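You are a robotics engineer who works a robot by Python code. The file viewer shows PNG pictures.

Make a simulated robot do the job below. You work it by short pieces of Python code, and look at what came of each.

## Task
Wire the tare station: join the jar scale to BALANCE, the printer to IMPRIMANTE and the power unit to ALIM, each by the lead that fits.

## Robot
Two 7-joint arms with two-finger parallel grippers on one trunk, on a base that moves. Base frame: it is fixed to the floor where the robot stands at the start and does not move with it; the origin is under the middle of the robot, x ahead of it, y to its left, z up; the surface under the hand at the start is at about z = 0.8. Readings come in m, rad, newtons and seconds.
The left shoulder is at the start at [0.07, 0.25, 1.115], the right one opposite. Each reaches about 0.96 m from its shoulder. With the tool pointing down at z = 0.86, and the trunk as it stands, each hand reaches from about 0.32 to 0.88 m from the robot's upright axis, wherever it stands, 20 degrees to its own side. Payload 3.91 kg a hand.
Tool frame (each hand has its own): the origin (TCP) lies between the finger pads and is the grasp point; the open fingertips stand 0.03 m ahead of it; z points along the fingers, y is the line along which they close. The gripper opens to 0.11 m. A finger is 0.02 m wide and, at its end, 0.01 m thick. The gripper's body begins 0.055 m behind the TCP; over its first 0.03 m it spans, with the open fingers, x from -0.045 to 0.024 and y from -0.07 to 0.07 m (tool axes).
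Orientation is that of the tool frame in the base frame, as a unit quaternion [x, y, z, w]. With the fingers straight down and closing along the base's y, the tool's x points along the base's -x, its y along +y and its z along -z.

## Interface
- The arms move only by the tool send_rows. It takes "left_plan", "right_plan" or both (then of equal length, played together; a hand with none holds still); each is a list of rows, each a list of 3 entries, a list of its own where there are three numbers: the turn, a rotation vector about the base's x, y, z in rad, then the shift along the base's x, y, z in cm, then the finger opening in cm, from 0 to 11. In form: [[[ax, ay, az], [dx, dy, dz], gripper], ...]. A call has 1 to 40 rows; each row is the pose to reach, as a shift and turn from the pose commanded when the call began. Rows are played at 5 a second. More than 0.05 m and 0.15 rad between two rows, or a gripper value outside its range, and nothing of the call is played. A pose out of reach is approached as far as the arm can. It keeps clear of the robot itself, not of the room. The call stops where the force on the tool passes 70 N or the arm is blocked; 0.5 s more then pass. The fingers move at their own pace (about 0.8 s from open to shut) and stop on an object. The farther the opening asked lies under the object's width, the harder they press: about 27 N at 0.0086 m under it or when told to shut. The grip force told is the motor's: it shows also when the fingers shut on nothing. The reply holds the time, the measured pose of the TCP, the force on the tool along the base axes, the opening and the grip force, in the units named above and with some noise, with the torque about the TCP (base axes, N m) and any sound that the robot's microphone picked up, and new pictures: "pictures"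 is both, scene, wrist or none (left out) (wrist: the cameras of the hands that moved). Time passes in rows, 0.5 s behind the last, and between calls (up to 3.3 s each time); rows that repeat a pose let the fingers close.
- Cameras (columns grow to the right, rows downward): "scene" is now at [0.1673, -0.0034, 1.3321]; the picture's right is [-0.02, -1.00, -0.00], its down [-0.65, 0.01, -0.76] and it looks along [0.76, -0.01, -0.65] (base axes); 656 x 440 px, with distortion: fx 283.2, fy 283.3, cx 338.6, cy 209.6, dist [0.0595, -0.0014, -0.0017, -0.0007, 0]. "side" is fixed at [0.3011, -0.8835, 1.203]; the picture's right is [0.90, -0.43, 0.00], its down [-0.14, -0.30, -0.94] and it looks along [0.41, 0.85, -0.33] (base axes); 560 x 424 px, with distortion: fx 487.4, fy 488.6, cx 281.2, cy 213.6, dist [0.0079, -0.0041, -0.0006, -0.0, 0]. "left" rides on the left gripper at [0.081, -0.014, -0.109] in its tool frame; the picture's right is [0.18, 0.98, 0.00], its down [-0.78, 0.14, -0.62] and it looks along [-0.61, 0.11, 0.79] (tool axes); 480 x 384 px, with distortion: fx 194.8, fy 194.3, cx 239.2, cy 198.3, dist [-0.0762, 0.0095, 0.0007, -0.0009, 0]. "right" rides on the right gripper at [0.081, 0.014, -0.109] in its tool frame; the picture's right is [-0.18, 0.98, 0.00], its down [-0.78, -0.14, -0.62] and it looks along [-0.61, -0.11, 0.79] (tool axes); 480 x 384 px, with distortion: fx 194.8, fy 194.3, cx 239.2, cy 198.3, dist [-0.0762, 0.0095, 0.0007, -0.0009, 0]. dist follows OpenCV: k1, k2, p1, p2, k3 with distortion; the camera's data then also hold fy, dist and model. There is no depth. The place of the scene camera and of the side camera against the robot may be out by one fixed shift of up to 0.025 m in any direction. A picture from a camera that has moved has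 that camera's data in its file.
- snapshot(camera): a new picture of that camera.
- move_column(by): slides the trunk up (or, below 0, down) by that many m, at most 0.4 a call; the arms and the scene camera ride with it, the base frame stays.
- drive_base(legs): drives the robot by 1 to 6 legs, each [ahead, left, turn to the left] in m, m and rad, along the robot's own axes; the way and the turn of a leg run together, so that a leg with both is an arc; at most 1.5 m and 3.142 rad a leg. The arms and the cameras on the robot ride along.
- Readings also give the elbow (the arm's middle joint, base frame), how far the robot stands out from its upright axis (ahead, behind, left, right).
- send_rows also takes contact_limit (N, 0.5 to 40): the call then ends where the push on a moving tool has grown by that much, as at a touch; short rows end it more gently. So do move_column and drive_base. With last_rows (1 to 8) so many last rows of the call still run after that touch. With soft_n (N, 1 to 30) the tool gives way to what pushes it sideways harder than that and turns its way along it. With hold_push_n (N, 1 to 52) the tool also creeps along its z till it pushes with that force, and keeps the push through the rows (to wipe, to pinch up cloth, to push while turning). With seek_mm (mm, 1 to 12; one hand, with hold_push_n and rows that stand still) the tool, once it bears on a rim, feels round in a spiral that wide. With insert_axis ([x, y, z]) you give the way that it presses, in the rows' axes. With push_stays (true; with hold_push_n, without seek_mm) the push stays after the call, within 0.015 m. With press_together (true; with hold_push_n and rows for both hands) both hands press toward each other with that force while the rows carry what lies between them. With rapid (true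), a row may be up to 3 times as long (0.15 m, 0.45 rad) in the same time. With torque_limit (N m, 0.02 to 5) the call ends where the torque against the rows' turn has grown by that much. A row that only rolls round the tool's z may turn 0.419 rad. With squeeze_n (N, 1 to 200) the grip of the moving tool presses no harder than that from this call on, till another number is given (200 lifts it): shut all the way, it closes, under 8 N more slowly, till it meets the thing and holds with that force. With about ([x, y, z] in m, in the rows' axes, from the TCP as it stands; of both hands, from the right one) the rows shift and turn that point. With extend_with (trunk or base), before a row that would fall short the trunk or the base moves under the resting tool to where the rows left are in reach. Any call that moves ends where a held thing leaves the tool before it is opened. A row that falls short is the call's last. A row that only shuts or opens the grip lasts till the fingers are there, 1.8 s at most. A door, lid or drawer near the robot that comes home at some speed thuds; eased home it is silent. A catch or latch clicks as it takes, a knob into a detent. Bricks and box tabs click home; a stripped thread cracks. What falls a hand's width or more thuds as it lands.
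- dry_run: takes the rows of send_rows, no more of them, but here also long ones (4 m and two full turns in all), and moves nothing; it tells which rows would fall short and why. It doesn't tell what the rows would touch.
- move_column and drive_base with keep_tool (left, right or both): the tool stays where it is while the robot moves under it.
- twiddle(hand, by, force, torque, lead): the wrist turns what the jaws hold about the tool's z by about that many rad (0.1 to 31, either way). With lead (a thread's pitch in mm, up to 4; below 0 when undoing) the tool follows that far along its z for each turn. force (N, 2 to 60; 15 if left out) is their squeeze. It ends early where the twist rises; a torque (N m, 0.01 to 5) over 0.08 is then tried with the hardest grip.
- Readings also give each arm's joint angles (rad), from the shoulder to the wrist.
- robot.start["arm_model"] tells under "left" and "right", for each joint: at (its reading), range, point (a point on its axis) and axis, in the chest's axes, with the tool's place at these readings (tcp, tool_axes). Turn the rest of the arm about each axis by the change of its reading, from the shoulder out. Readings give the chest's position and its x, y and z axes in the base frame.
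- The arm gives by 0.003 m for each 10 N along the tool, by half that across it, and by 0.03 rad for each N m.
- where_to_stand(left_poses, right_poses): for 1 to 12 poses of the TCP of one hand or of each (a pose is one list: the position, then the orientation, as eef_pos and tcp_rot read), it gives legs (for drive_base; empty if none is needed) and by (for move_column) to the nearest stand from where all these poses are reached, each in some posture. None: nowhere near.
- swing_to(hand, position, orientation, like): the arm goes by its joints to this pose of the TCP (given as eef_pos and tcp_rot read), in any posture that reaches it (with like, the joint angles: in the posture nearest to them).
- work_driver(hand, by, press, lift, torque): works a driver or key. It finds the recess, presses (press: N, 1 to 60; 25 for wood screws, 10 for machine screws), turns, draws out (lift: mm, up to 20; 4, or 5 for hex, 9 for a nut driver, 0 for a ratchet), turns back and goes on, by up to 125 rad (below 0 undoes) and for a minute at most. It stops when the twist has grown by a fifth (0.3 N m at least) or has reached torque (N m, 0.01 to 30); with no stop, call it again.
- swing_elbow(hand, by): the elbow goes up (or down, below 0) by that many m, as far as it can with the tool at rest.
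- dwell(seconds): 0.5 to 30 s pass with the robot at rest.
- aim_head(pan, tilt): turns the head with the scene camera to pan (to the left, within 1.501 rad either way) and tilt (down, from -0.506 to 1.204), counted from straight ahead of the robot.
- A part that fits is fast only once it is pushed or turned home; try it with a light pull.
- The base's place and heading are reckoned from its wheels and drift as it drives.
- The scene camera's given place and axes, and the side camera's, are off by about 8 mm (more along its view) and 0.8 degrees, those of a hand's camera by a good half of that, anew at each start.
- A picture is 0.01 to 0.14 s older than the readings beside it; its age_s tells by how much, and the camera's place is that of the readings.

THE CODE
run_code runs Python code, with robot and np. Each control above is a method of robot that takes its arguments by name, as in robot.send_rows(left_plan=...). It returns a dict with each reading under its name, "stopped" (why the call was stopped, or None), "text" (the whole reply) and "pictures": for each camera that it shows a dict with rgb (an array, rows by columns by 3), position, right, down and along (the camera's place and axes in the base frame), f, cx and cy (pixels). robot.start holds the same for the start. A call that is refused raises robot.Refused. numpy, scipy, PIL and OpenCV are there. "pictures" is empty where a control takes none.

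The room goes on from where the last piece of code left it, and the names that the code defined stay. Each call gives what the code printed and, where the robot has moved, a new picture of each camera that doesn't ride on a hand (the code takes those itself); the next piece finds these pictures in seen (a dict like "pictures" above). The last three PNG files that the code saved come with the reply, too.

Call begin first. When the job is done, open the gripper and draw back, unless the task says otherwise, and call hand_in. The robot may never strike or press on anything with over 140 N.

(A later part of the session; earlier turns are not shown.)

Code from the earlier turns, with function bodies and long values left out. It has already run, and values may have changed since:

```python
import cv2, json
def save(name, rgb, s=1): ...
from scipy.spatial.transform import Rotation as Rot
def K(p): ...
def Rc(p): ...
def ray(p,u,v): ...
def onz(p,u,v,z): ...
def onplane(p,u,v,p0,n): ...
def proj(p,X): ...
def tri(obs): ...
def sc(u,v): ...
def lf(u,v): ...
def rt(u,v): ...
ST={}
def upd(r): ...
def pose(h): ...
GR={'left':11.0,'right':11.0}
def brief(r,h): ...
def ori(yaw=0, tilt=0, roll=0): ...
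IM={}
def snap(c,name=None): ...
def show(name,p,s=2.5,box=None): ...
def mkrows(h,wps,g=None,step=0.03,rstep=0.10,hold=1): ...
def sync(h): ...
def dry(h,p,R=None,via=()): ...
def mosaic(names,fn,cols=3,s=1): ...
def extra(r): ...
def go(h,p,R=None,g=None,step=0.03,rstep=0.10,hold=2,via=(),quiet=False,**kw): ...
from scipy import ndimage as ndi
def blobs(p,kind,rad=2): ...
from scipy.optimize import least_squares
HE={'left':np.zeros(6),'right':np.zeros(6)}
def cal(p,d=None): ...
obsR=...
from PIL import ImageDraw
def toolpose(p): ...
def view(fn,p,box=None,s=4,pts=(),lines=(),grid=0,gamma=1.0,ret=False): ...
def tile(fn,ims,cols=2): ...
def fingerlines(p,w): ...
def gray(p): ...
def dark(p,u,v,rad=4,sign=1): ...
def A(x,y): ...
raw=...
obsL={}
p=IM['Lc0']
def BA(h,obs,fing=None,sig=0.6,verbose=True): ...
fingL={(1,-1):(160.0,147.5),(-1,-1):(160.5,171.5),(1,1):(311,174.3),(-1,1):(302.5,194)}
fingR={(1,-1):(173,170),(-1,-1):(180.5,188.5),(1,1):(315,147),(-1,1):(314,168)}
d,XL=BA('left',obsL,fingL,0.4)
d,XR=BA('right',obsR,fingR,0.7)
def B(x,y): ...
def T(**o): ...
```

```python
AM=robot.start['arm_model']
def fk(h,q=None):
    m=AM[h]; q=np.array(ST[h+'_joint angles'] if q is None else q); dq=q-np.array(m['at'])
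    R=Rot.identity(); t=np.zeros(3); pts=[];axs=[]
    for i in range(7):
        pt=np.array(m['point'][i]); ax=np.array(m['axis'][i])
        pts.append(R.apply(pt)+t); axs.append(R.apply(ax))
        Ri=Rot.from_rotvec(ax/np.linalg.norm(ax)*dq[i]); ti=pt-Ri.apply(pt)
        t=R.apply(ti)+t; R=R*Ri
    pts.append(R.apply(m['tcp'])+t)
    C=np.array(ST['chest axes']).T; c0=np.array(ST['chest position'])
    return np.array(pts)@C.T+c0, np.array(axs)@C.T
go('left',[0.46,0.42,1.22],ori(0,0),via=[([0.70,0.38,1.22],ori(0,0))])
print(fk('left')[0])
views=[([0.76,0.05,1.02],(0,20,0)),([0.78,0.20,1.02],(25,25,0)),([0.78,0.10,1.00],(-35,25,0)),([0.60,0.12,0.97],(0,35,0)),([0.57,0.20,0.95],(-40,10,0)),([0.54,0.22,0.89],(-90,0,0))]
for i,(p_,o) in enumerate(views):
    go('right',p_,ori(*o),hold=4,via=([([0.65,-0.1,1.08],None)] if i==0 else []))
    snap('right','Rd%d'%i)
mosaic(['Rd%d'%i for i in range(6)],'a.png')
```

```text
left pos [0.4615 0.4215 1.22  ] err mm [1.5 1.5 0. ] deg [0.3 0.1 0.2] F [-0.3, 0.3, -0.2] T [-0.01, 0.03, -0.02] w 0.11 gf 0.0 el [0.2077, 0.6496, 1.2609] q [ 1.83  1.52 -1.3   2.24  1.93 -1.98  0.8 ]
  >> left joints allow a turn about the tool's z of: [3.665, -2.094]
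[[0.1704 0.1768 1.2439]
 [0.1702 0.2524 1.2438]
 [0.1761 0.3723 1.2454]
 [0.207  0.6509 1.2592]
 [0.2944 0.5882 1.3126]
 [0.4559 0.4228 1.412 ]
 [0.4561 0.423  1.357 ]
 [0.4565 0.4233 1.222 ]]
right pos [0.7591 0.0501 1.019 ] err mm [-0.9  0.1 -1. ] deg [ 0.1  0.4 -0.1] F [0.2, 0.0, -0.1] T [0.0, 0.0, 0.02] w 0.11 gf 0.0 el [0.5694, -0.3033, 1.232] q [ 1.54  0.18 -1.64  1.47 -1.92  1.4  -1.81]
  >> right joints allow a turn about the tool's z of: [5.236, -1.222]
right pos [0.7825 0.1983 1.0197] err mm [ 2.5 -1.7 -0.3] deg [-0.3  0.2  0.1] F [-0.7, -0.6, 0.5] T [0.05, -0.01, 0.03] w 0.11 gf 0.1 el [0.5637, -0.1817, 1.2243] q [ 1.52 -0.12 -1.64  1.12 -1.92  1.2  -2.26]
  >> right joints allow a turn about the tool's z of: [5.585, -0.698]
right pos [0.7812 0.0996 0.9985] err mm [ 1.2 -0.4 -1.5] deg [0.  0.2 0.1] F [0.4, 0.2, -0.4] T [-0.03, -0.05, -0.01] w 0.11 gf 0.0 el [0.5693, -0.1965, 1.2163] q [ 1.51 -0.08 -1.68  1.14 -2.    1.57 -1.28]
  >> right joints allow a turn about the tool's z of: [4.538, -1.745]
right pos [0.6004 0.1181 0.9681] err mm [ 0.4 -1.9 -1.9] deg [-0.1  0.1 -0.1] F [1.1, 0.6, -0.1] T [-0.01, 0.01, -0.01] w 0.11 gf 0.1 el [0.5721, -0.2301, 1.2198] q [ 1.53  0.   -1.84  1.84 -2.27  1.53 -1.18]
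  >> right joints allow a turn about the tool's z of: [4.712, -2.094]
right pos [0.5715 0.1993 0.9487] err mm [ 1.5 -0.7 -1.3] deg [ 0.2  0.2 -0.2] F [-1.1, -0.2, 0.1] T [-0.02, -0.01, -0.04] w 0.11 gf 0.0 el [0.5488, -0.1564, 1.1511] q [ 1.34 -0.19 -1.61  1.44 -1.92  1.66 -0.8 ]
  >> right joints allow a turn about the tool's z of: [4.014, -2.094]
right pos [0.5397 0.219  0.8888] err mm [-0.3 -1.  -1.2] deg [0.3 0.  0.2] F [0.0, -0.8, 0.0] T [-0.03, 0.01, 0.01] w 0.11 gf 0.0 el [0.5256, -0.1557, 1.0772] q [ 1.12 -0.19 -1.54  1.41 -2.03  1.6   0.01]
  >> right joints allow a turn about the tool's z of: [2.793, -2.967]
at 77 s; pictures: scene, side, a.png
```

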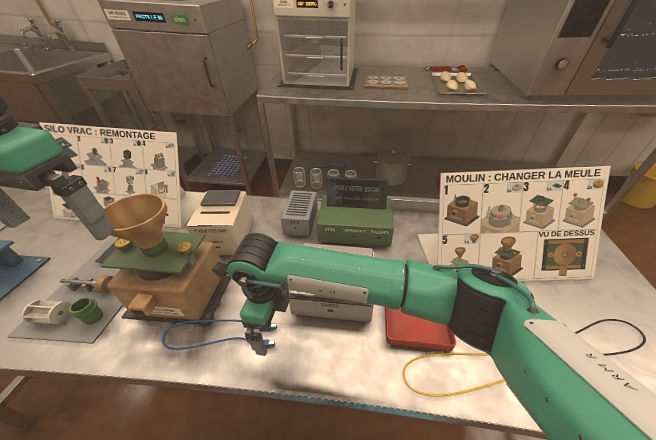

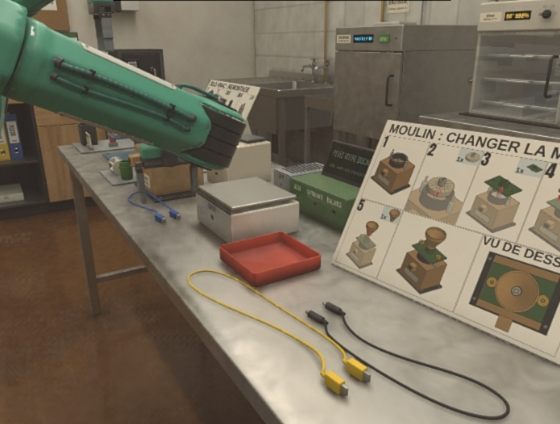

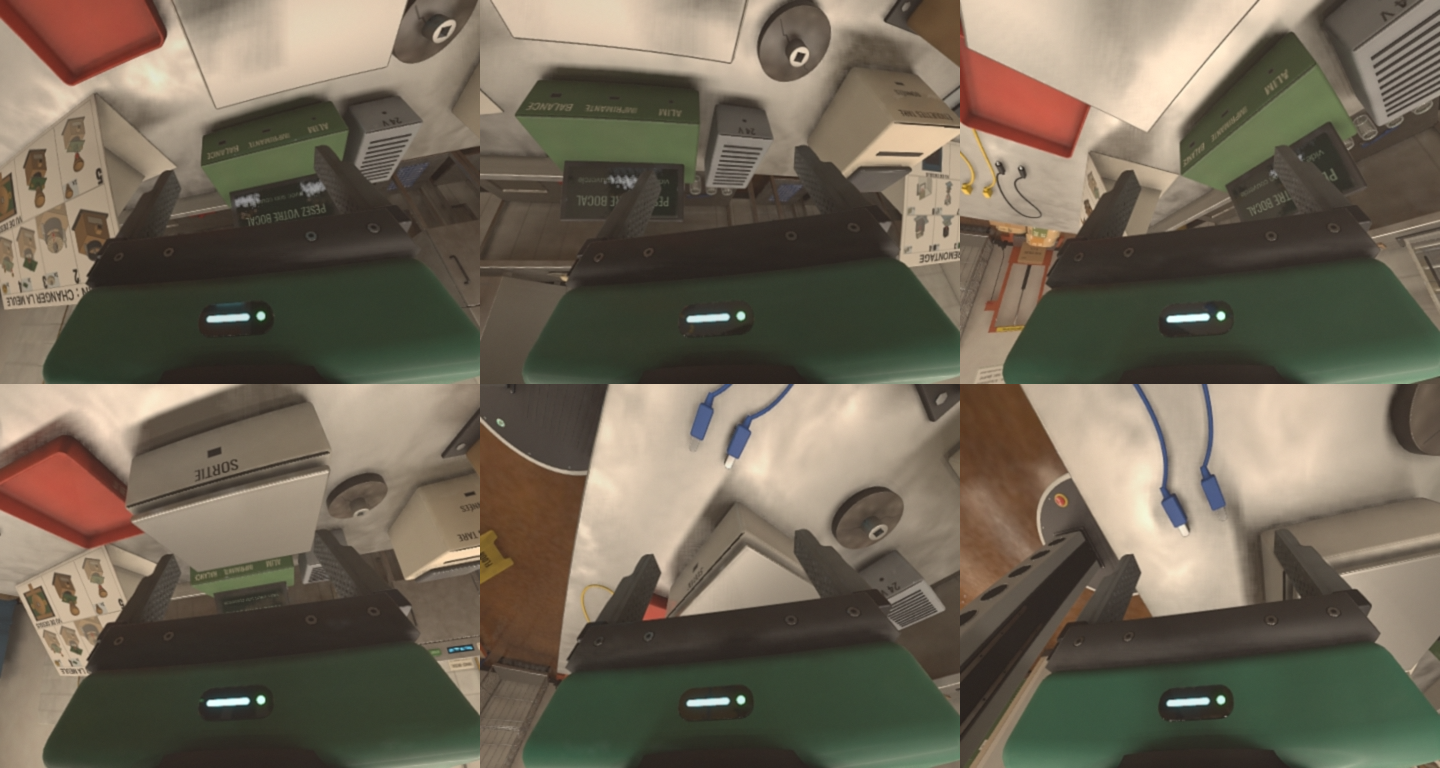

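```python
go('right',[0.535,0.25,0.885],ori(-90,0),g=5.0,hold=4); snap('right','Rd6')
obsR2={k:dict(v) for k,v in obsR.items()}
ims=[]
for k in ['burr','ALIM','IMPR','BAL','P24','DON','SORT']:
    obsR2[k]={}
    for n in ['Rd%d'%i for i in range(5)]:
        u,v=proj(cal(IM[n]),XL[k])
        if not(12<u<468 and 12<v<175): continue
        rad={'burr':4,'ALIM':4,'P24':4,'SORT':11}.get(k,7)
        try: uv=dark(IM[n],u,v,rad)
        except Exception as e: continue
        obsR2[k][n]=uv
        I=view(None,IM[n],(round(u)-12,round(v)-10,round(u)+12,round(v)+10),8,pts=[XL[k]],ret=True,gamma=0.6); ImageDraw.Draw(I).text((2,2),k+n+str(np.round(np.array(uv)-(u,v),1))); ims.append(I)
tile('a.png',ims,7)
tile('b.png',[view(None,IM['Rd5'],(185,70,295,170),6,grid=10,ret=True),view(None,IM['Rd6'],(185,90,295,190),6,grid=10,ret=True),view(None,IM['Rd4'],(190,0,300,100),6,grid=10,ret=True),view(None,IM['Lc5'],(350,70,460,170),6,grid=10,ret=True)],2)
```

```text
right pos [0.5336 0.2496 0.8841] err mm [-1.4 -0.4 -0.9] deg [0.1 0.2 0.2] F [-0.8, 0.1, 0.2] T [0.0, 0.0, -0.02] w 0.0504 gf 0.1 el [0.5133, -0.1264, 1.0785] q [ 1.11 -0.26 -1.55  1.31 -2.03  1.58 -0.  ]
  >> right joints allow a turn about the tool's z of: [2.094, -2.967]
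at 78 s; pictures: scene, side, a.png, b.png
```

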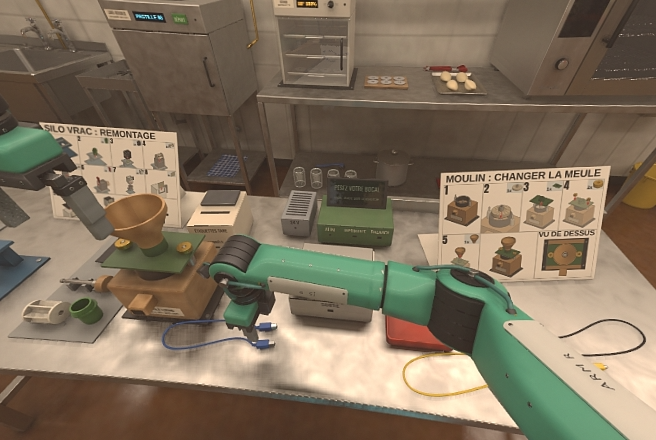

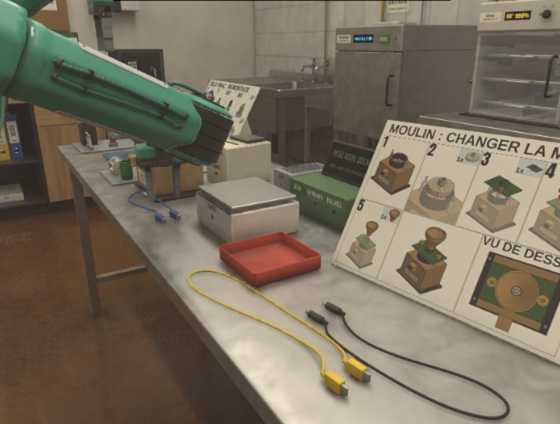

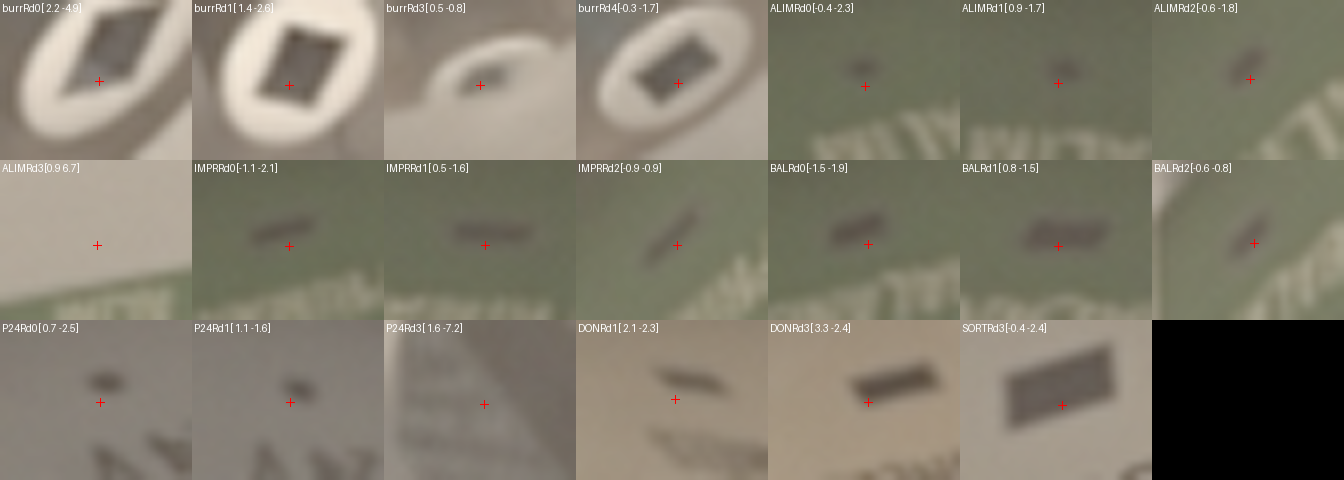

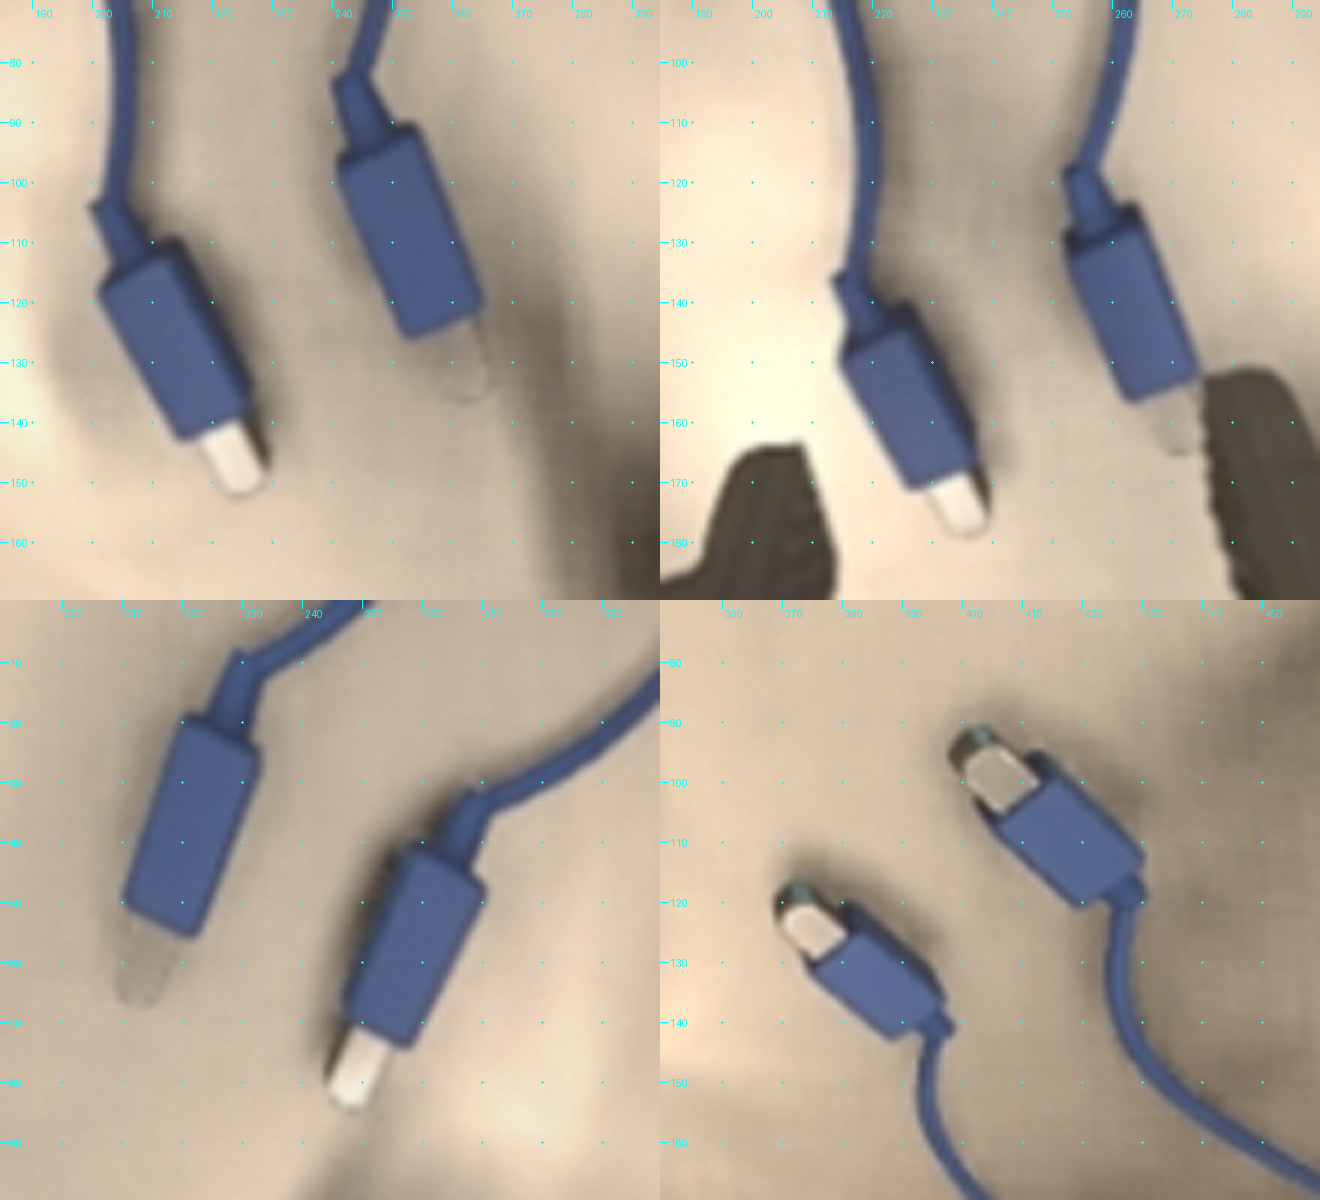

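```python
for k,ns in {'ALIM':['Rd3'],'P24':['Rd3'],'burr':['Rd0','Rd3']}.items():
    for n in ns: obsR2[k].pop(n,None)
obsJ={k:dict(v) for k,v in obsL.items()}
for k,v in obsR2.items(): obsJ.setdefault(k,{}).update(v)
def BA2(obs):
    keys=list(obs); X0=np.array([tri([(cal(IM[n]),u,v) for n,(u,v) in obs[k].items()])[0] for k in keys])
    ns=sorted({n for k in keys for n in obs[k]})
    def f(x):
        D={'left':x[:6],'right':x[6:12]}; FP={'left':x[12:15],'right':x[15:18]}; X=x[18:].reshape(-1,3); C={n:cal(IM[n],D[IM[n]['cam']]) for n in ns}; res=[]
        for k,Xk in zip(keys,X):
            for n,uv in obs[k].items(): res+=list((proj(C[n],Xk)-uv)/(0.9 if k in('y1','y2','k1','k2') else 0.4))
        for h,n,fing in(('left','Lc0',fingL),('right','R1',fingR)):
            pt,Rt=toolpose(IM[n]); fp=FP[h]
            for (sx,sy),uv in fing.items(): res+=list((proj(C[n],pt+Rt.apply([sx*(0.01+fp[0]),sy*(0.055+fp[1]),0.03+fp[2]]))-uv)/0.7)
            res+=list(D[h][:3]/0.012)+list(D[h][3:]/0.01)+list(fp/0.001)
        return np.array(res)
    s=least_squares(f,np.r_[HE['left'],HE['right'],np.zeros(6),X0.ravel()],loss='soft_l1',x_scale=0.001)
    for i,h in enumerate(('left','right')): print(h,s.x[6*i:6*i+3]*1000,np.degrees(s.x[6*i+3:6*i+6]),s.x[12+3*i:15+3*i]*1000); HE[h]=s.x[6*i:6*i+6].copy()
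    X=dict(zip(keys,s.x[18:].reshape(-1,3)))
    for k in keys: print(k,X[k],{n:tuple(np.round(proj(cal(IM[n]),X[k])-uv,1).tolist()) for n,uv in obs[k].items()})
    return X
XJ=BA2(obsJ)
def boxpts(c,R,x0,x1,w,h): return np.array([c+R.apply([x,sy*w/2,sz*h/2]) for x in(x0,x1) for sy in(1,-1) for sz in(1,-1)])
def conepts(c,R,x0,x1,r0,r1): 
    a=np.linspace(0,2*np.pi,12,endpoint=False)
    return c+R.apply(np.array([[x,r*np.cos(t),r*np.sin(t)] for x,r in((x0,r0),(x1,r1)) for t in a]))
def sil(C,parts,box,SS=8,sig=0.9):
    x0,y0,x1,y1=box; M=np.zeros(((y1-y0)*SS,(x1-x0)*SS),np.uint8)
    for pts,val in parts:
        uv=(proj(C,pts)-[x0,y0]+0.5)*SS-0.5
        hull=cv2.convexHull(np.round(uv*16).astype(np.int32)); cv2.fillConvexPoly(M,hull,val,cv2.LINE_AA,4)
    M=cv2.resize(M.astype(np.float32)/255,(x1-x0,y1-y0),interpolation=cv2.INTER_AREA)
    return cv2.GaussianBlur(M,(0,0),sig)
def cmask(p,kind):
    im=np.asarray(p['rgb']).astype(float); r,g,b=im[...,0],im[...,1],im[...,2]; s=r+g+b+1
    if kind=='b': return np.clip(((b-r)+22)/65,0,1)
    if kind=='y': return np.clip((((r+g)/2-b)/s-0.075)/(0.25-0.075),0,1)
def corners_top(n,pts,z): return [onz(cal(IM[n]),u,v,z) for u,v in pts]
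print('b2 FL',T(Rd5=(215,143.5),Rd6=(226.5,171.5),Rd4=(210,50.5),Lc5=(408,106)))
print('b2 RL',T(Rd5=(201,118),Rd6=(214.5,149.5),Rd4=(221,19.5)))
print('b1 FL',T(Rd5=(253,126.2),Rd6=(262.7,157),Rd4=(247.5,69.5)))
print('b1 FR',T(Rd5=(265,120.5),Rd6=(274.3,152.5),Rd4=(257.7,74.7)))
print('b1 RR',T(Rd5=(253,91.5),Rd6=(263.3,126.5),Rd4=(271,48.3)))
print('b1 RL',T(Rd5=(240.7,97),Rd6=(252,131.5),Rd4=(259.5,42.5)))
```

```text
left [-7.2822  1.3383 13.5297] [-0.1937 -0.5115 -0.8147] [-0.3946  0.6785 -0.4535]
right [-4.0641 -3.0943  1.4411] [ 0.2148 -0.3519 -0.0942] [-0.7823  1.1299 -1.123 ]
burr [0.7558 0.3005 0.8397] {'Lc0': (-0.5, -0.3), 'Lc1': (0.6, 0.2), 'Lc3': (-0.1, 0.4), 'Lc4': (1.3, -0.3), 'Lc5': (0.5, -0.2), 'Lc7': (-0.3, -0.2), 'Rd1': (-0.9, 0.1), 'Rd4': (0.2, 0.0)}
ALIM [0.8528 0.1579 0.8404] {'Lc0': (-0.3, -0.0), 'Lc1': (0.3, -0.0), 'Lc2': (-0.3, 0.1), 'Lc3': (-0.1, -0.1), 'Lc5': (0.3, -0.1), 'Rd0': (0.5, 0.4), 'Rd1': (-0.6, -0.0), 'Rd2': (0.4, -0.2)}
IMPR [0.8612 0.0834 0.8409] {'Lc0': (-0.9, 0.1), 'Lc1': (0.1, -0.1), 'Lc2': (-0.0, 0.1), 'Lc3': (-0.3, -0.1), 'Lc5': (0.2, -0.0), 'Rd0': (1.0, 0.4), 'Rd1': (-0.3, 0.1), 'Rd2': (0.7, -0.7)}
BAL [0.8697 0.0091 0.8411] {'Lc2': (-0.0, 0.1), 'Lc3': (-0.6, -0.2), 'Lc5': (0.2, -0.0), 'Rd0': (1.5, 0.3), 'Rd1': (-0.3, 0.1), 'Rd2': (0.6, -0.7)}
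P24 [0.8617 0.2713 0.8403] {'Lc0': (-0.4, -0.2), 'Lc1': (0.4, 0.1), 'Lc2': (-0.1, -0.0), 'Lc3': (0.1, 0.1), 'Lc4': (0.7, -0.1), 'Rd0': (0.1, 0.5), 'Rd1': (-0.4, -0.1)}
DON [0.7407 0.4656 0.8408] {'Lc0': (-0.2, -0.1), 'Lc1': (0.5, 0.3), 'Lc4': (0.9, 0.1), 'Rd1': (-0.0, 0.1), 'Rd3': (-0.6, -0.1)}
SORT [0.6087 0.1029 0.8398] {'Lc4': (0.2, -0.2), 'Lc5': (-0.0, 0.1), 'Rd3': (-0.1, 0.3)}
screw [0.6775 0.4066 0.8108] {'Lc0': (-0.9, -0.1), 'Lc1': (0.1, 0.1), 'Lc4': (0.2, 0.1)}
scBL [0.7626 0.2105 0.8889] {'Lc0': (-0.7, 0.1), 'Lc1': (0.5, 0.8), 'Lc2': (-0.4, -0.6), 'Lc3': (-0.2, 0.4), 'Lc4': (0.3, -0.2), 'Lc5': (-0.1, -0.2)}
scBR [0.7796 0.025  0.8882] {'Lc0': (-0.2, 0.2), 'Lc2': (0.4, 0.2), 'Lc3': (-0.3, -0.3), 'Lc5': (0.8, 0.3)}
posterfoot [ 0.9448 -0.1095  0.8047] {'Lc0': (-0.7, 0.2), 'Lc2': (0.3, 0.2), 'Lc3': (-0.4, -0.6), 'Lc4': (0.6, -0.0), 'Lc5': (0.2, 0.1)}
plate [0.696  0.3989 0.805 ] {'Lc0': (-1.0, -0.1), 'Lc1': (0.2, 0.2), 'Lc4': (0.1, 0.0)}
y1 [ 0.5742 -0.4641  0.8142] {'R1': (-0.4, 0.4), 'R2': (0.1, -0.9), 'Rc0': (0.6, -0.3), 'Rc1': (-1.7, 0.6), 'Rc2': (0.3, 0.6), 'Rc3': (-0.2, -1.4), 'Rc4': (0.6, 0.2), 'Rc5': (0.4, -0.3), 'Rc6': (-0.8, -0.0), 'Rc7': (0.7, -0.6)}
y2 [ 0.6138 -0.4559  0.8144] {'R1': (-0.6, 0.5), 'R2': (0.3, -0.9), 'Rc0': (0.3, -0.3), 'Rc1': (-2.3, 0.8), 'Rc2': (0.0, 0.6), 'Rc4': (0.6, 0.3), 'Rc5': (0.8, -1.3), 'Rc6': (-0.4, -0.7), 'Rc7': (0.9, -0.5)}
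k1 [ 0.6332 -0.3209  0.8058] {'R1': (-0.6, 0.6), 'R2': (0.3, -0.2), 'Rc1': (-0.8, 0.1), 'Rc2': (1.0, -0.3), 'Rc3': (-0.7, -0.2), 'Rc5': (0.5, -0.3), 'Rc6': (-1.0, 0.4), 'Rc7': (0.5, -0.3)}
k2 [ 0.6712 -0.3108  0.8065] {'Rc1': (-0.8, 0.3), 'Rc2': (1.1, -0.6), 'Rc3': (-0.9, 0.3), 'Rc5': (0.6, -0.0), 'Rc6': (-0.1, 0.0), 'Rc7': (0.1, -0.2)}
b2 FL (array([0.5167, 0.2259, 0.8192]), [2.3, 2.6, 3.5, 7.9])
b2 RL (array([0.5071, 0.2505, 0.8144]), [0.3, 0.2, 0.3])
b1 FL (array([0.5528, 0.2344, 0.8141]), [0.1, 0.2, 0.3])
b1 FR (array([0.5645, 0.2376, 0.8141]), [0.3, 0.1, 0.2])
b1 RR (array([0.5572, 0.264 , 0.8131]), [0.4, 1.0, 1.3])
b1 RL (array([0.546 , 0.2603, 0.8098]), [0.8, 0.5, 1.3])
at 78 s; pictures: none, as the robot has not moved
```

```python
def plugR(yaw,pitch,roll): return Rot.from_euler('ZYX',[yaw,pitch,roll])
def fitplug(names,kind,x0,free=None,fn=None,pad=5,ims=None):
    # x: cx,cy,cz (body centre), yaw,pitch,roll, L,W,H  (plug x = toward the nose)
    x0=np.array(x0,float); free=list(range(9)) if free is None else free
    P_=[IM[n] if isinstance(n,str) else n for n in names]; Cs=[cal(p) for p in P_]
    sc_=np.array([1e-3]*3+[0.04]*3+[1e-3]*3)
    def parts(x):
        R=plugR(*x[3:6]); c=x[:3]
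        return [(boxpts(c,R,-x[6]/2,x[6]/2,x[7],x[8]),255),(conepts(c,R,-x[6]/2,-x[6]/2-0.010,0.0035,0.0025),255)]
    for it in range(2):
        boxes=[];Ms=[];Ws=[]
        for p,C in zip(P_,Cs):
            R=plugR(*x0[3:6]); uv=proj(C,boxpts(x0[:3],R,-x0[6]/2,x0[6]/2,x0[7],x0[8])); H,W=p['rgb'].shape[:2]
            b=(max(0,int(uv[:,0].min())-pad-3),max(0,int(uv[:,1].min())-pad-3),min(W,int(uv[:,0].max())+pad+4),min(H,int(uv[:,1].max())+pad+4)); boxes.append(b)
            Ms.append(cmask(p,kind)[b[1]:b[3],b[0]:b[2]])
            w=cv2.dilate((sil(C,parts(x0)[:1],b)>0.3).astype(np.uint8),np.ones((2*pad-1,2*pad-1),np.uint8)).astype(float)
            w*=1-(sil(C,[(boxpts(x0[:3],R,x0[6]/2-0.001,x0[6]/2+0.012,x0[7]*0.7,x0[8]*0.8),255)],b)>0.1)*(sil(C,parts(x0)[:1],b)>0.9)
            Ws.append(w)
        def f(z):
            x=x0.copy(); x[free]+=z*sc_[free]
            return np.concatenate([((sil(C,parts(x),b)-M)*w).ravel() for C,b,M,w in zip(Cs,boxes,Ms,Ws)])
        def J(z):
            return np.array([(f(z+0.3*e)-f(z-0.3*e))/0.6 for e in np.eye(len(z))]).T
        s=least_squares(f,np.zeros(len(free)),jac=J,max_nfev=20,loss='soft_l1',f_scale=0.3)
        x0[free]+=s.x*sc_[free]
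    print('c',x0[:3],'ypr',np.degrees(x0[3:6]).round(1),'LWH',(x0[6:]*1000).round(1),'rms',np.sqrt(np.mean(s.fun**2)).round(3))
    if ims is not None:
        R=plugR(*x0[3:6]); Bp=boxpts(x0[:3],R,-x0[6]/2,x0[6]/2,x0[7],x0[8]); E=[(0,1),(0,2),(1,3),(2,3),(4,5),(4,6),(5,7),(6,7),(0,4),(1,5),(2,6),(3,7)]
        for p,C in zip(P_,Cs):
            u,v=proj(C,x0[:3]); ims.append(view(None,p,(u-30,v-30,u+30,v+30),5,lines=[[Bp[a],Bp[b]] for a,b in E],ret=True))
    return x0
ims=[]
b1=fitplug(['Rd4','Rd5','Rd6','Lc5'],'b',[0.555,0.249,0.808,np.radians(-75),0,0,0.027,0.012,0.015],ims=ims)
b2=fitplug(['Rd4','Rd5','Rd6','Lc5'],'b',[0.516,0.240,0.808,np.radians(-72),0,0,0.027,0.012,0.015],ims=ims)
tile('a.png',ims,4); ims=[]
y1=fitplug(['R1','R2','Rc0','Rc2','Rc4','Rc5','Rc6'],'y',[0.575,-0.466,0.809,np.radians(-80),0,0,0.026,0.010,0.016],ims=ims)
y2=fitplug(['R1','R2','Rc0','Rc1','Rc2','Rc4','Rc6'],'y',[0.615,-0.458,0.809,np.radians(-80),0,0,0.026,0.010,0.016],ims=ims)
tile('b.png',ims,5)
```

```text
c [0.555  0.2491 0.8111] ypr [-75.3  -3.1  -0.4] LWH [27.4 13.5  5. ] rms 0.09
c [0.5165 0.2393 0.8125] ypr [-76.4  -0.8   2.7] LWH [26.6 13.2  5.7] rms 0.098
c [ 0.5748 -0.4664  0.8114] ypr [-77.8   1.3  -1.3] LWH [28.2  9.9 15.7] rms 0.094
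c [ 0.6138 -0.4575  0.8112] ypr [-76.2   0.9  -1.4] LWH [27.4  9.9 15.4] rms 0.089
at 78 s; pictures: a.png, b.png
```

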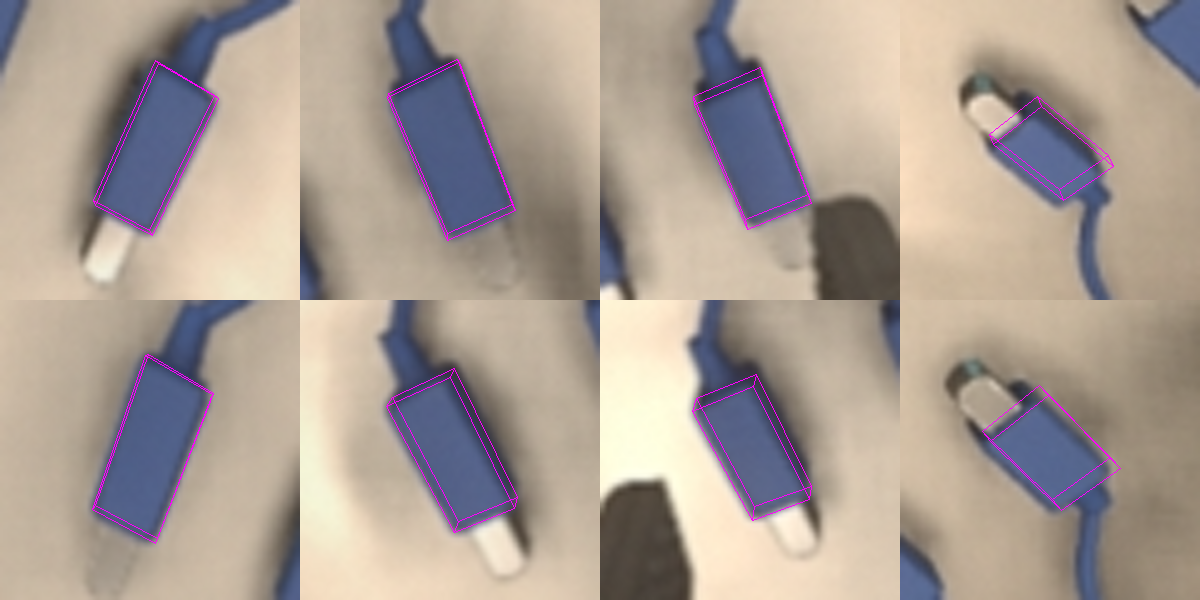

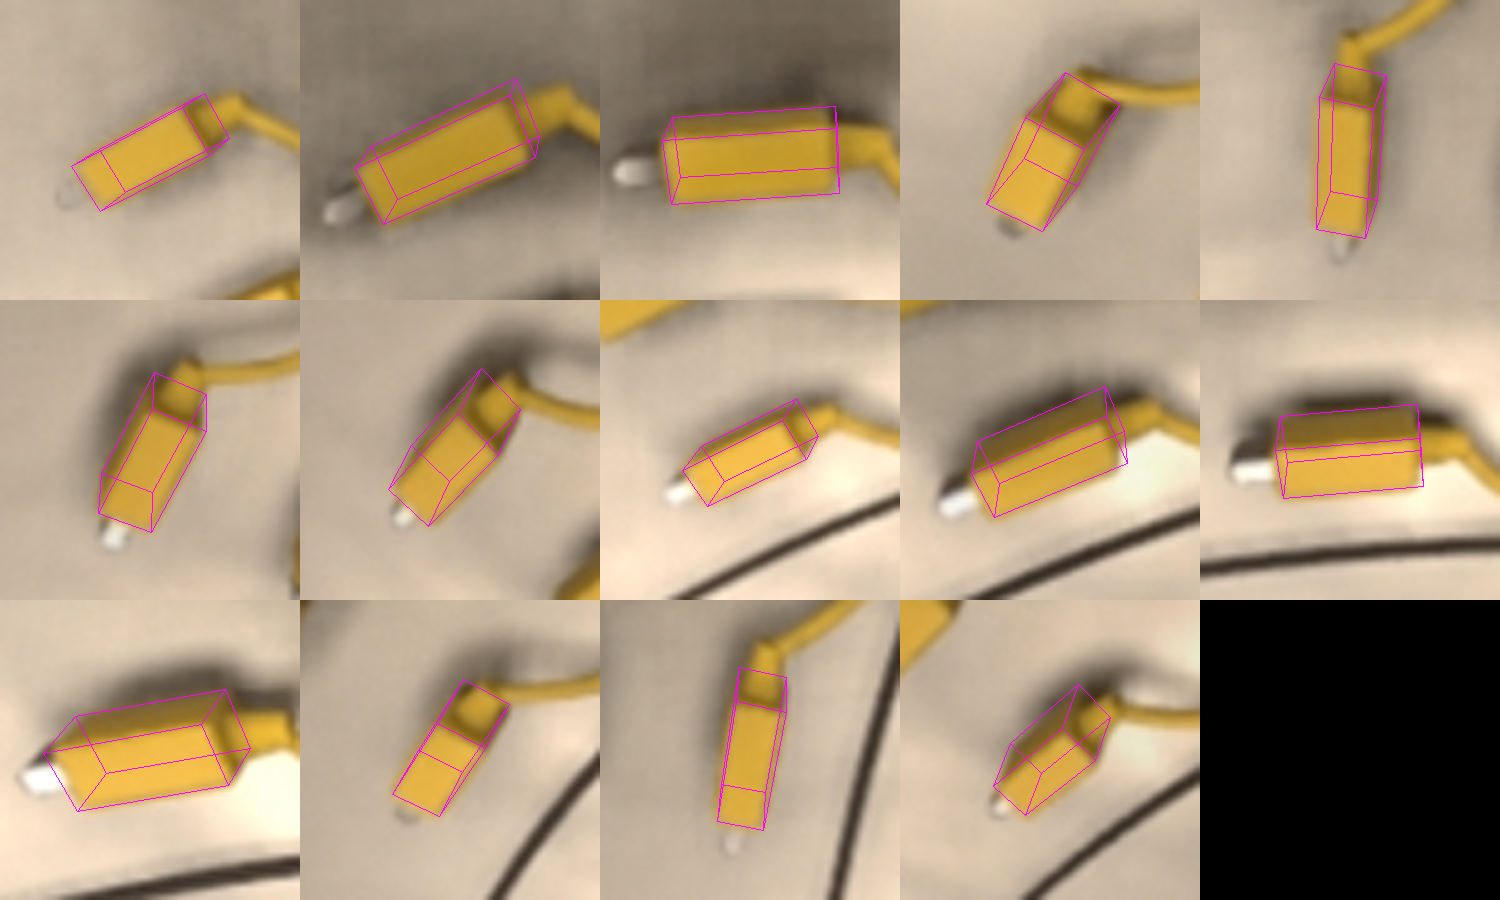

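```python
def axes(z,y):
    z=np.array(z,float);z/=np.linalg.norm(z);y=np.array(y,float);y-=z*(y@z);y/=np.linalg.norm(y)
    return Rot.from_matrix(np.array([np.cross(y,z),y,z]).T)
go('right',[0.53,0.18,1.05],ori(-90,0))
Rg=axes([0,1,0],[0.72,0,-0.69])
dry('right',[0.53,0.10,1.20],Rg)
go('right',[0.53,0.10,1.20],Rg,g=1.3,hold=4)
upd(robot.aim_head(pan=0.0,tilt=0.76))
p=snap('scene','G1')
pt,Rt=pose('right')
def tgrid(pt,Rt,y):
    Ls=[]
    for x in np.arange(-0.06,0.121,0.02): Ls.append([pt+Rt.apply([x,y,z]) for z in np.linspace(-0.24,0.03,10)])
    for z in np.arange(0.03,-0.241,-0.02): Ls.append([pt+Rt.apply([x,y,z]) for x in np.linspace(-0.06,0.12,6)])
    return Ls
view('a.png',p,(200,80,560,320),4,grid=20,gamma=0.7)
view('b.png',p,(200,80,560,320),4,lines=tgrid(pt,Rt,0),gamma=0.7)
print(Rt.inv().apply(p['position']-pt))
```

```text
right pos [0.5292 0.1797 1.0492] err mm [-0.8 -0.3 -0.8] deg [0.1 0.2 0.2] F [0.5, 0.0, 0.0] T [0.03, -0.06, 0.0] w 0.0504 gf 0.0 el [0.5625, -0.1878, 1.1934] q [ 1.43 -0.1  -1.45  1.65 -1.7   1.7   0.16]
  >> right joints allow a turn about the tool's z of: [2.793, -3.142]
every row is in reach
right pos [0.5301 0.0991 1.1987] err mm [ 0.1 -0.9 -1.3] deg [-0.  -0.1 -0.2] F [-0.1, -0.8, 0.2] T [0.0, -0.03, 0.02] w 0.0133 gf 0.0 el [0.4422, -0.3724, 0.9747] q [ 0.74  0.35 -0.8   2.19 -1.74  0.72  0.48]
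  >> right joints allow a turn about the tool's z of: [2.618, -4.887]
[ 0.0027 -0.371  -0.0972]
at 85 s; pictures: scene, side, a.png, b.png
```

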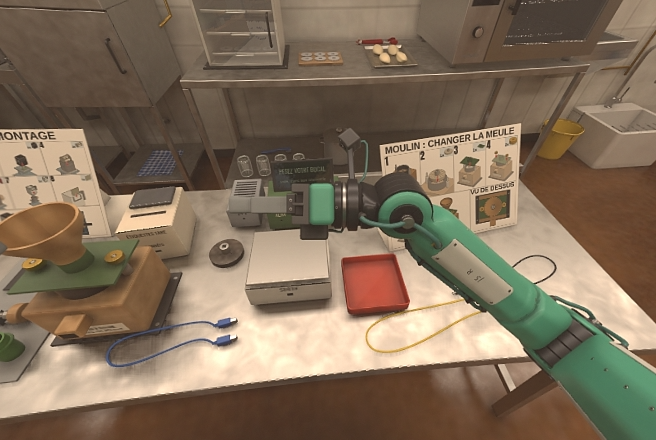

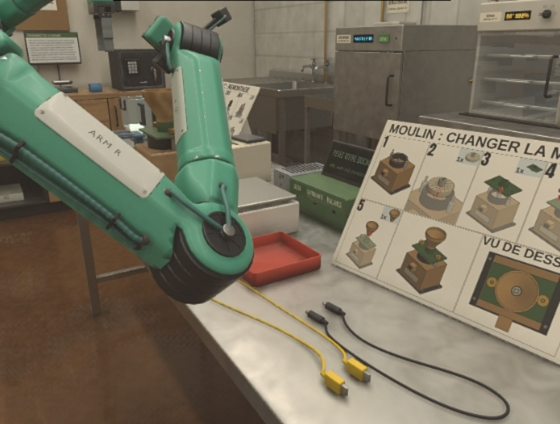

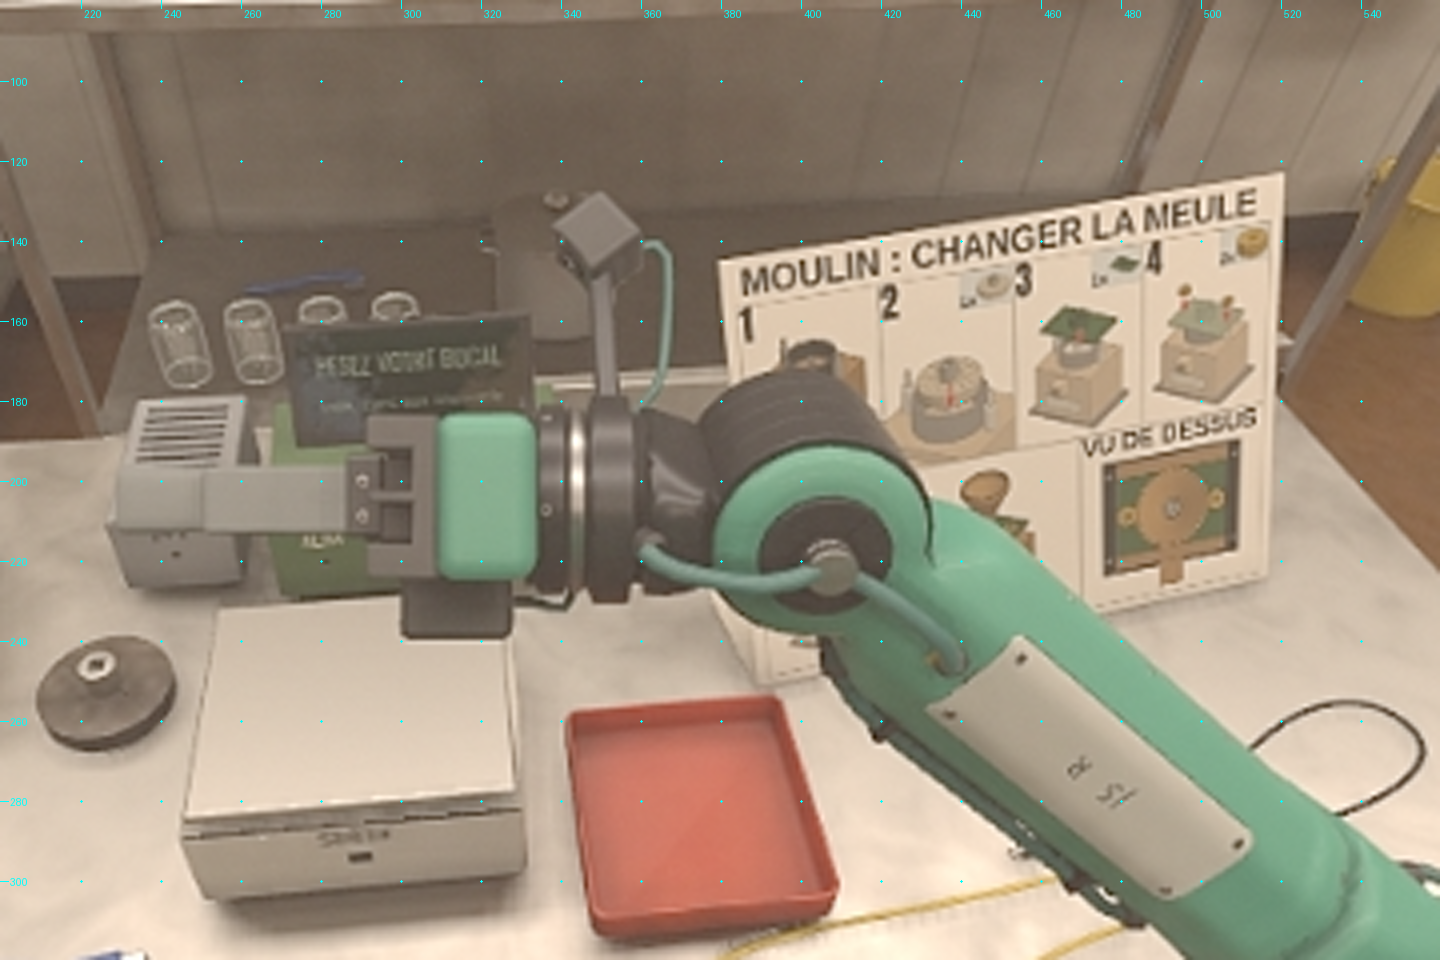

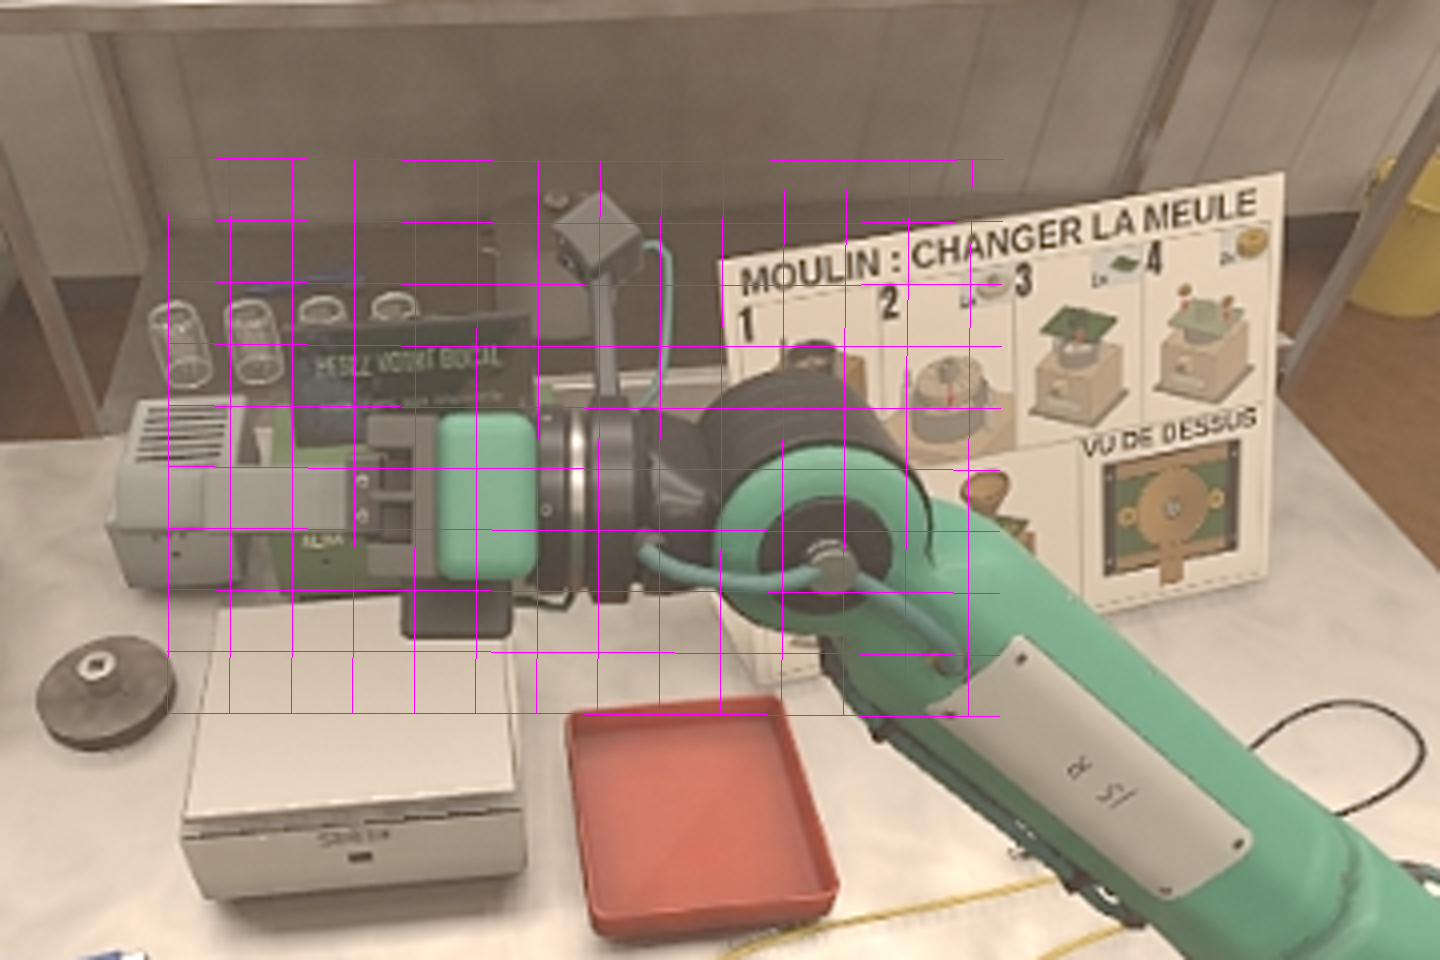

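```python
e1=onz(cal(IM['Rd4']),122,2,0.802); e2=onz(cal(IM['Rd4']),80,250,0.802); e3=onz(cal(IM['Rd5']),37,2,0.802); print('edge',e1,e2,e3)
print('tray',[onz(cal(IM['Rd0']),u,v,0.832).round(3) for u,v in[(70,85),(167,42)]],[onz(cal(IM['Rd3']),u,v,0.832).round(3) for u,v in[(65,53),(0,105)]])
def hd(a): a=np.radians(a); return np.array([np.cos(a),np.sin(a),0.])
def obox(front_mid,head,depth,width,z0,z1):
    c=np.array([*front_mid,0.])+hd(head)*depth/2; c[2]=(z0+z1)/2
    return ('box',c,Rot.from_euler('z',head,degrees=True),np.array([depth/2,width/2,(z1-z0)/2]))
ENV={'table':obox((0.462,0.0),5.3,0.56,2.6,0.76,0.802),
'scale':obox((0.609,0.103),5.1,0.169,0.195,0.8,0.89),
'term':obox((0.8612,0.0834),6.5,0.125,0.226,0.8,0.881),
'screen':obox((0.94,0.096),6.5,0.05,0.185,0.87,0.97),
'power':obox((0.8617,0.2713),5,0.145,0.09,0.8,0.872),
'printer':obox((0.7407,0.4656),12,0.155,0.122,0.8,0.927),
'grinder':obox((0.545,0.495),5,0.142,0.165,0.8,0.925),
'gplate':obox((0.55,0.495),5,0.115,0.165,0.955,0.99),
'funnel':('cone',np.array([0.61,0.495,0.]),0.96,1.09,0.02,0.066),
'burr':('cone',np.array([0.756,0.30,0.]),0.8,0.84,0.045,0.012),
'tray':obox((0.565,-0.085),0,0.17,0.14,0.8,0.833),
'poster':obox((0.80,-0.33),12,0.16,0.40,0.8,1.06)}
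def sdist(o,Pn):
    if o[0]=='box':
        q=np.abs(o[2].inv().apply(Pn-o[1]))-o[3]; return np.linalg.norm(np.maximum(q,0),axis=1)+np.minimum(q.max(1),0)
    _,c,z0,z1,r0,r1=o; out=[]
    rr=np.linalg.norm(Pn[:,:2]-c[:2],axis=1)
    for t in np.linspace(0,1,14):
        z=z0+(z1-z0)*t; r=r0+(r1-r0)*t; out.append(np.hypot(np.maximum(rr-r,0),Pn[:,2]-z))
    return np.min(out,0)
def bsurf(x0,x1,y0,y1,z0,z1,d=0.006):
    g=np.meshgrid(*[np.linspace(a,b,max(2,int((b-a)/d)+2)) for a,b in((x0,x1),(y0,y1),(z0,z1))],indexing='ij'); Pn=np.stack(g,-1)
    m=np.zeros(Pn.shape[:3],bool); m[[0,-1]]=1; m[:,[0,-1]]=1; m[:,:,[0,-1]]=1; return Pn[m]
def gparts(h,w):
    cy=0.014 if h=='right' else -0.014
    return {'fing':np.vstack([bsurf(-.01,.01,w/2,w/2+.01,0.0,.03),bsurf(-.01,.01,-w/2-.01,-w/2,0.0,.03),bsurf(-.011,.011,w/2,w/2+.016,-.055,0.003),bsurf(-.011,.011,-w/2-.016,-w/2,-.055,0.003)]),
    'rail':bsurf(-.024,.024,-.07,.07,-.073,-.055),'hous':bsurf(-.024,.024,-.076,.076,-.102,-.073),'motor':bsurf(-.045,-.02,-.035,.035,-.093,-.055),
    'flange':bsurf(-.03,.03,-.03,.03,-.16,-.10),'cam':np.vstack([bsurf(.03,.08,cy-.008,cy+.008,-.128,-.114),bsurf(.072,.103,cy-.022,cy+.022,-.137,-.103)])}
def clear(h,p,R,w=None,thr=0.025,skip=(),pr=True):
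    w=GR[h]/100 if w is None else w; out=[]
    parts={k:R.apply(v)+p for k,v in gparts(h,w).items()}
    for e,o in ENV.items():
        for k,Pn in parts.items():
            if (k,e) in skip: continue
            d_=sdist(o,Pn).min()
            if d_<thr: out.append((round(d_*1000),k,e))
        d_=sdist(o,np.array([p+R.apply([0,0,-0.19])]))[0]-0.055
        if d_<thr: out.append((round(d_*1000),'wrist',e))
    out.sort()
    if pr: print('clear',out)
    return out
def armclear(h,thr=0.08):
    pts,_=fk(h); out=[]
    for nm,a,b,ra,rb in(('upper',pts[1],pts[3],0.07,0.075),('fore',pts[3],pts[4],0.075,0.055),('fore2',pts[4],pts[5],0.055,0.045)):
        t=np.linspace(0,1,25); Pn=a+np.outer(t,b-a); r=ra+(rb-ra)*t
        for e,o in ENV.items():
            d_=(sdist(o,Pn)-r).min()
            if d_<thr: out.append((round(d_*1000),nm,e))
    print('arm',sorted(out))
armclear('right')
pb2=np.array([0.5165,0.2393,0.833])+0.025*hd(-76)
clear('right',pb2,ori(-76),0.025)
go('right',[0.53,0.18,1.05],ori(-80,0),g=2.6); armclear('right')
go('right',pb2+[0,0,0.045],ori(-76),hold=3); armclear('right')
p=snap('right','t1'); view('a.png',p,(160,80,340,220),6,grid=20,pts=[b2[:3],b1[:3]],lines=fingerlines(p,0.026))
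```

```text
edge [0.4287 0.2048 0.802 ] [ 0.4773 -0.3612  0.802 ] [0.4028 0.3605 0.802 ]
tray [array([ 0.731, -0.164,  0.832]), array([ 0.717, -0.019,  0.832])] [array([ 0.564, -0.02 ,  0.832]), array([ 0.589, -0.14 ,  0.832])]
arm []
clear [(1, 'fing', 'table'), (9, 'rail', 'scale'), (19, 'hous', 'scale')]
right pos [0.53   0.1805 1.0498] err mm [ 0.   0.5 -0.2] deg [ 0.1  0.2 -0. ] F [0.6, 0.5, 0.3] T [-0.02, 0.01, -0.01] w 0.0264 gf 0.0 el [0.568, -0.1914, 1.1998] q [ 1.45 -0.1  -1.47  1.64 -1.69  1.69 -0.01]
  >> right joints allow a turn about the tool's z of: [2.967, -2.967]
arm []
right pos [0.5243 0.2129 0.8768] err mm [ 1.8 -2.1 -1.2] deg [ 0.2  0.3 -0. ] F [0.6, 0.0, -0.1] T [0.02, -0.01, 0.01] w 0.0264 gf 0.1 el [0.5364, -0.1568, 1.1159] q [ 1.24 -0.18 -1.71  1.45 -1.89  1.45 -0.14]
  >> right joints allow a turn about the tool's z of: [3.491, -2.793]
arm []
at 92 s; pictures: scene, side, a.png
```

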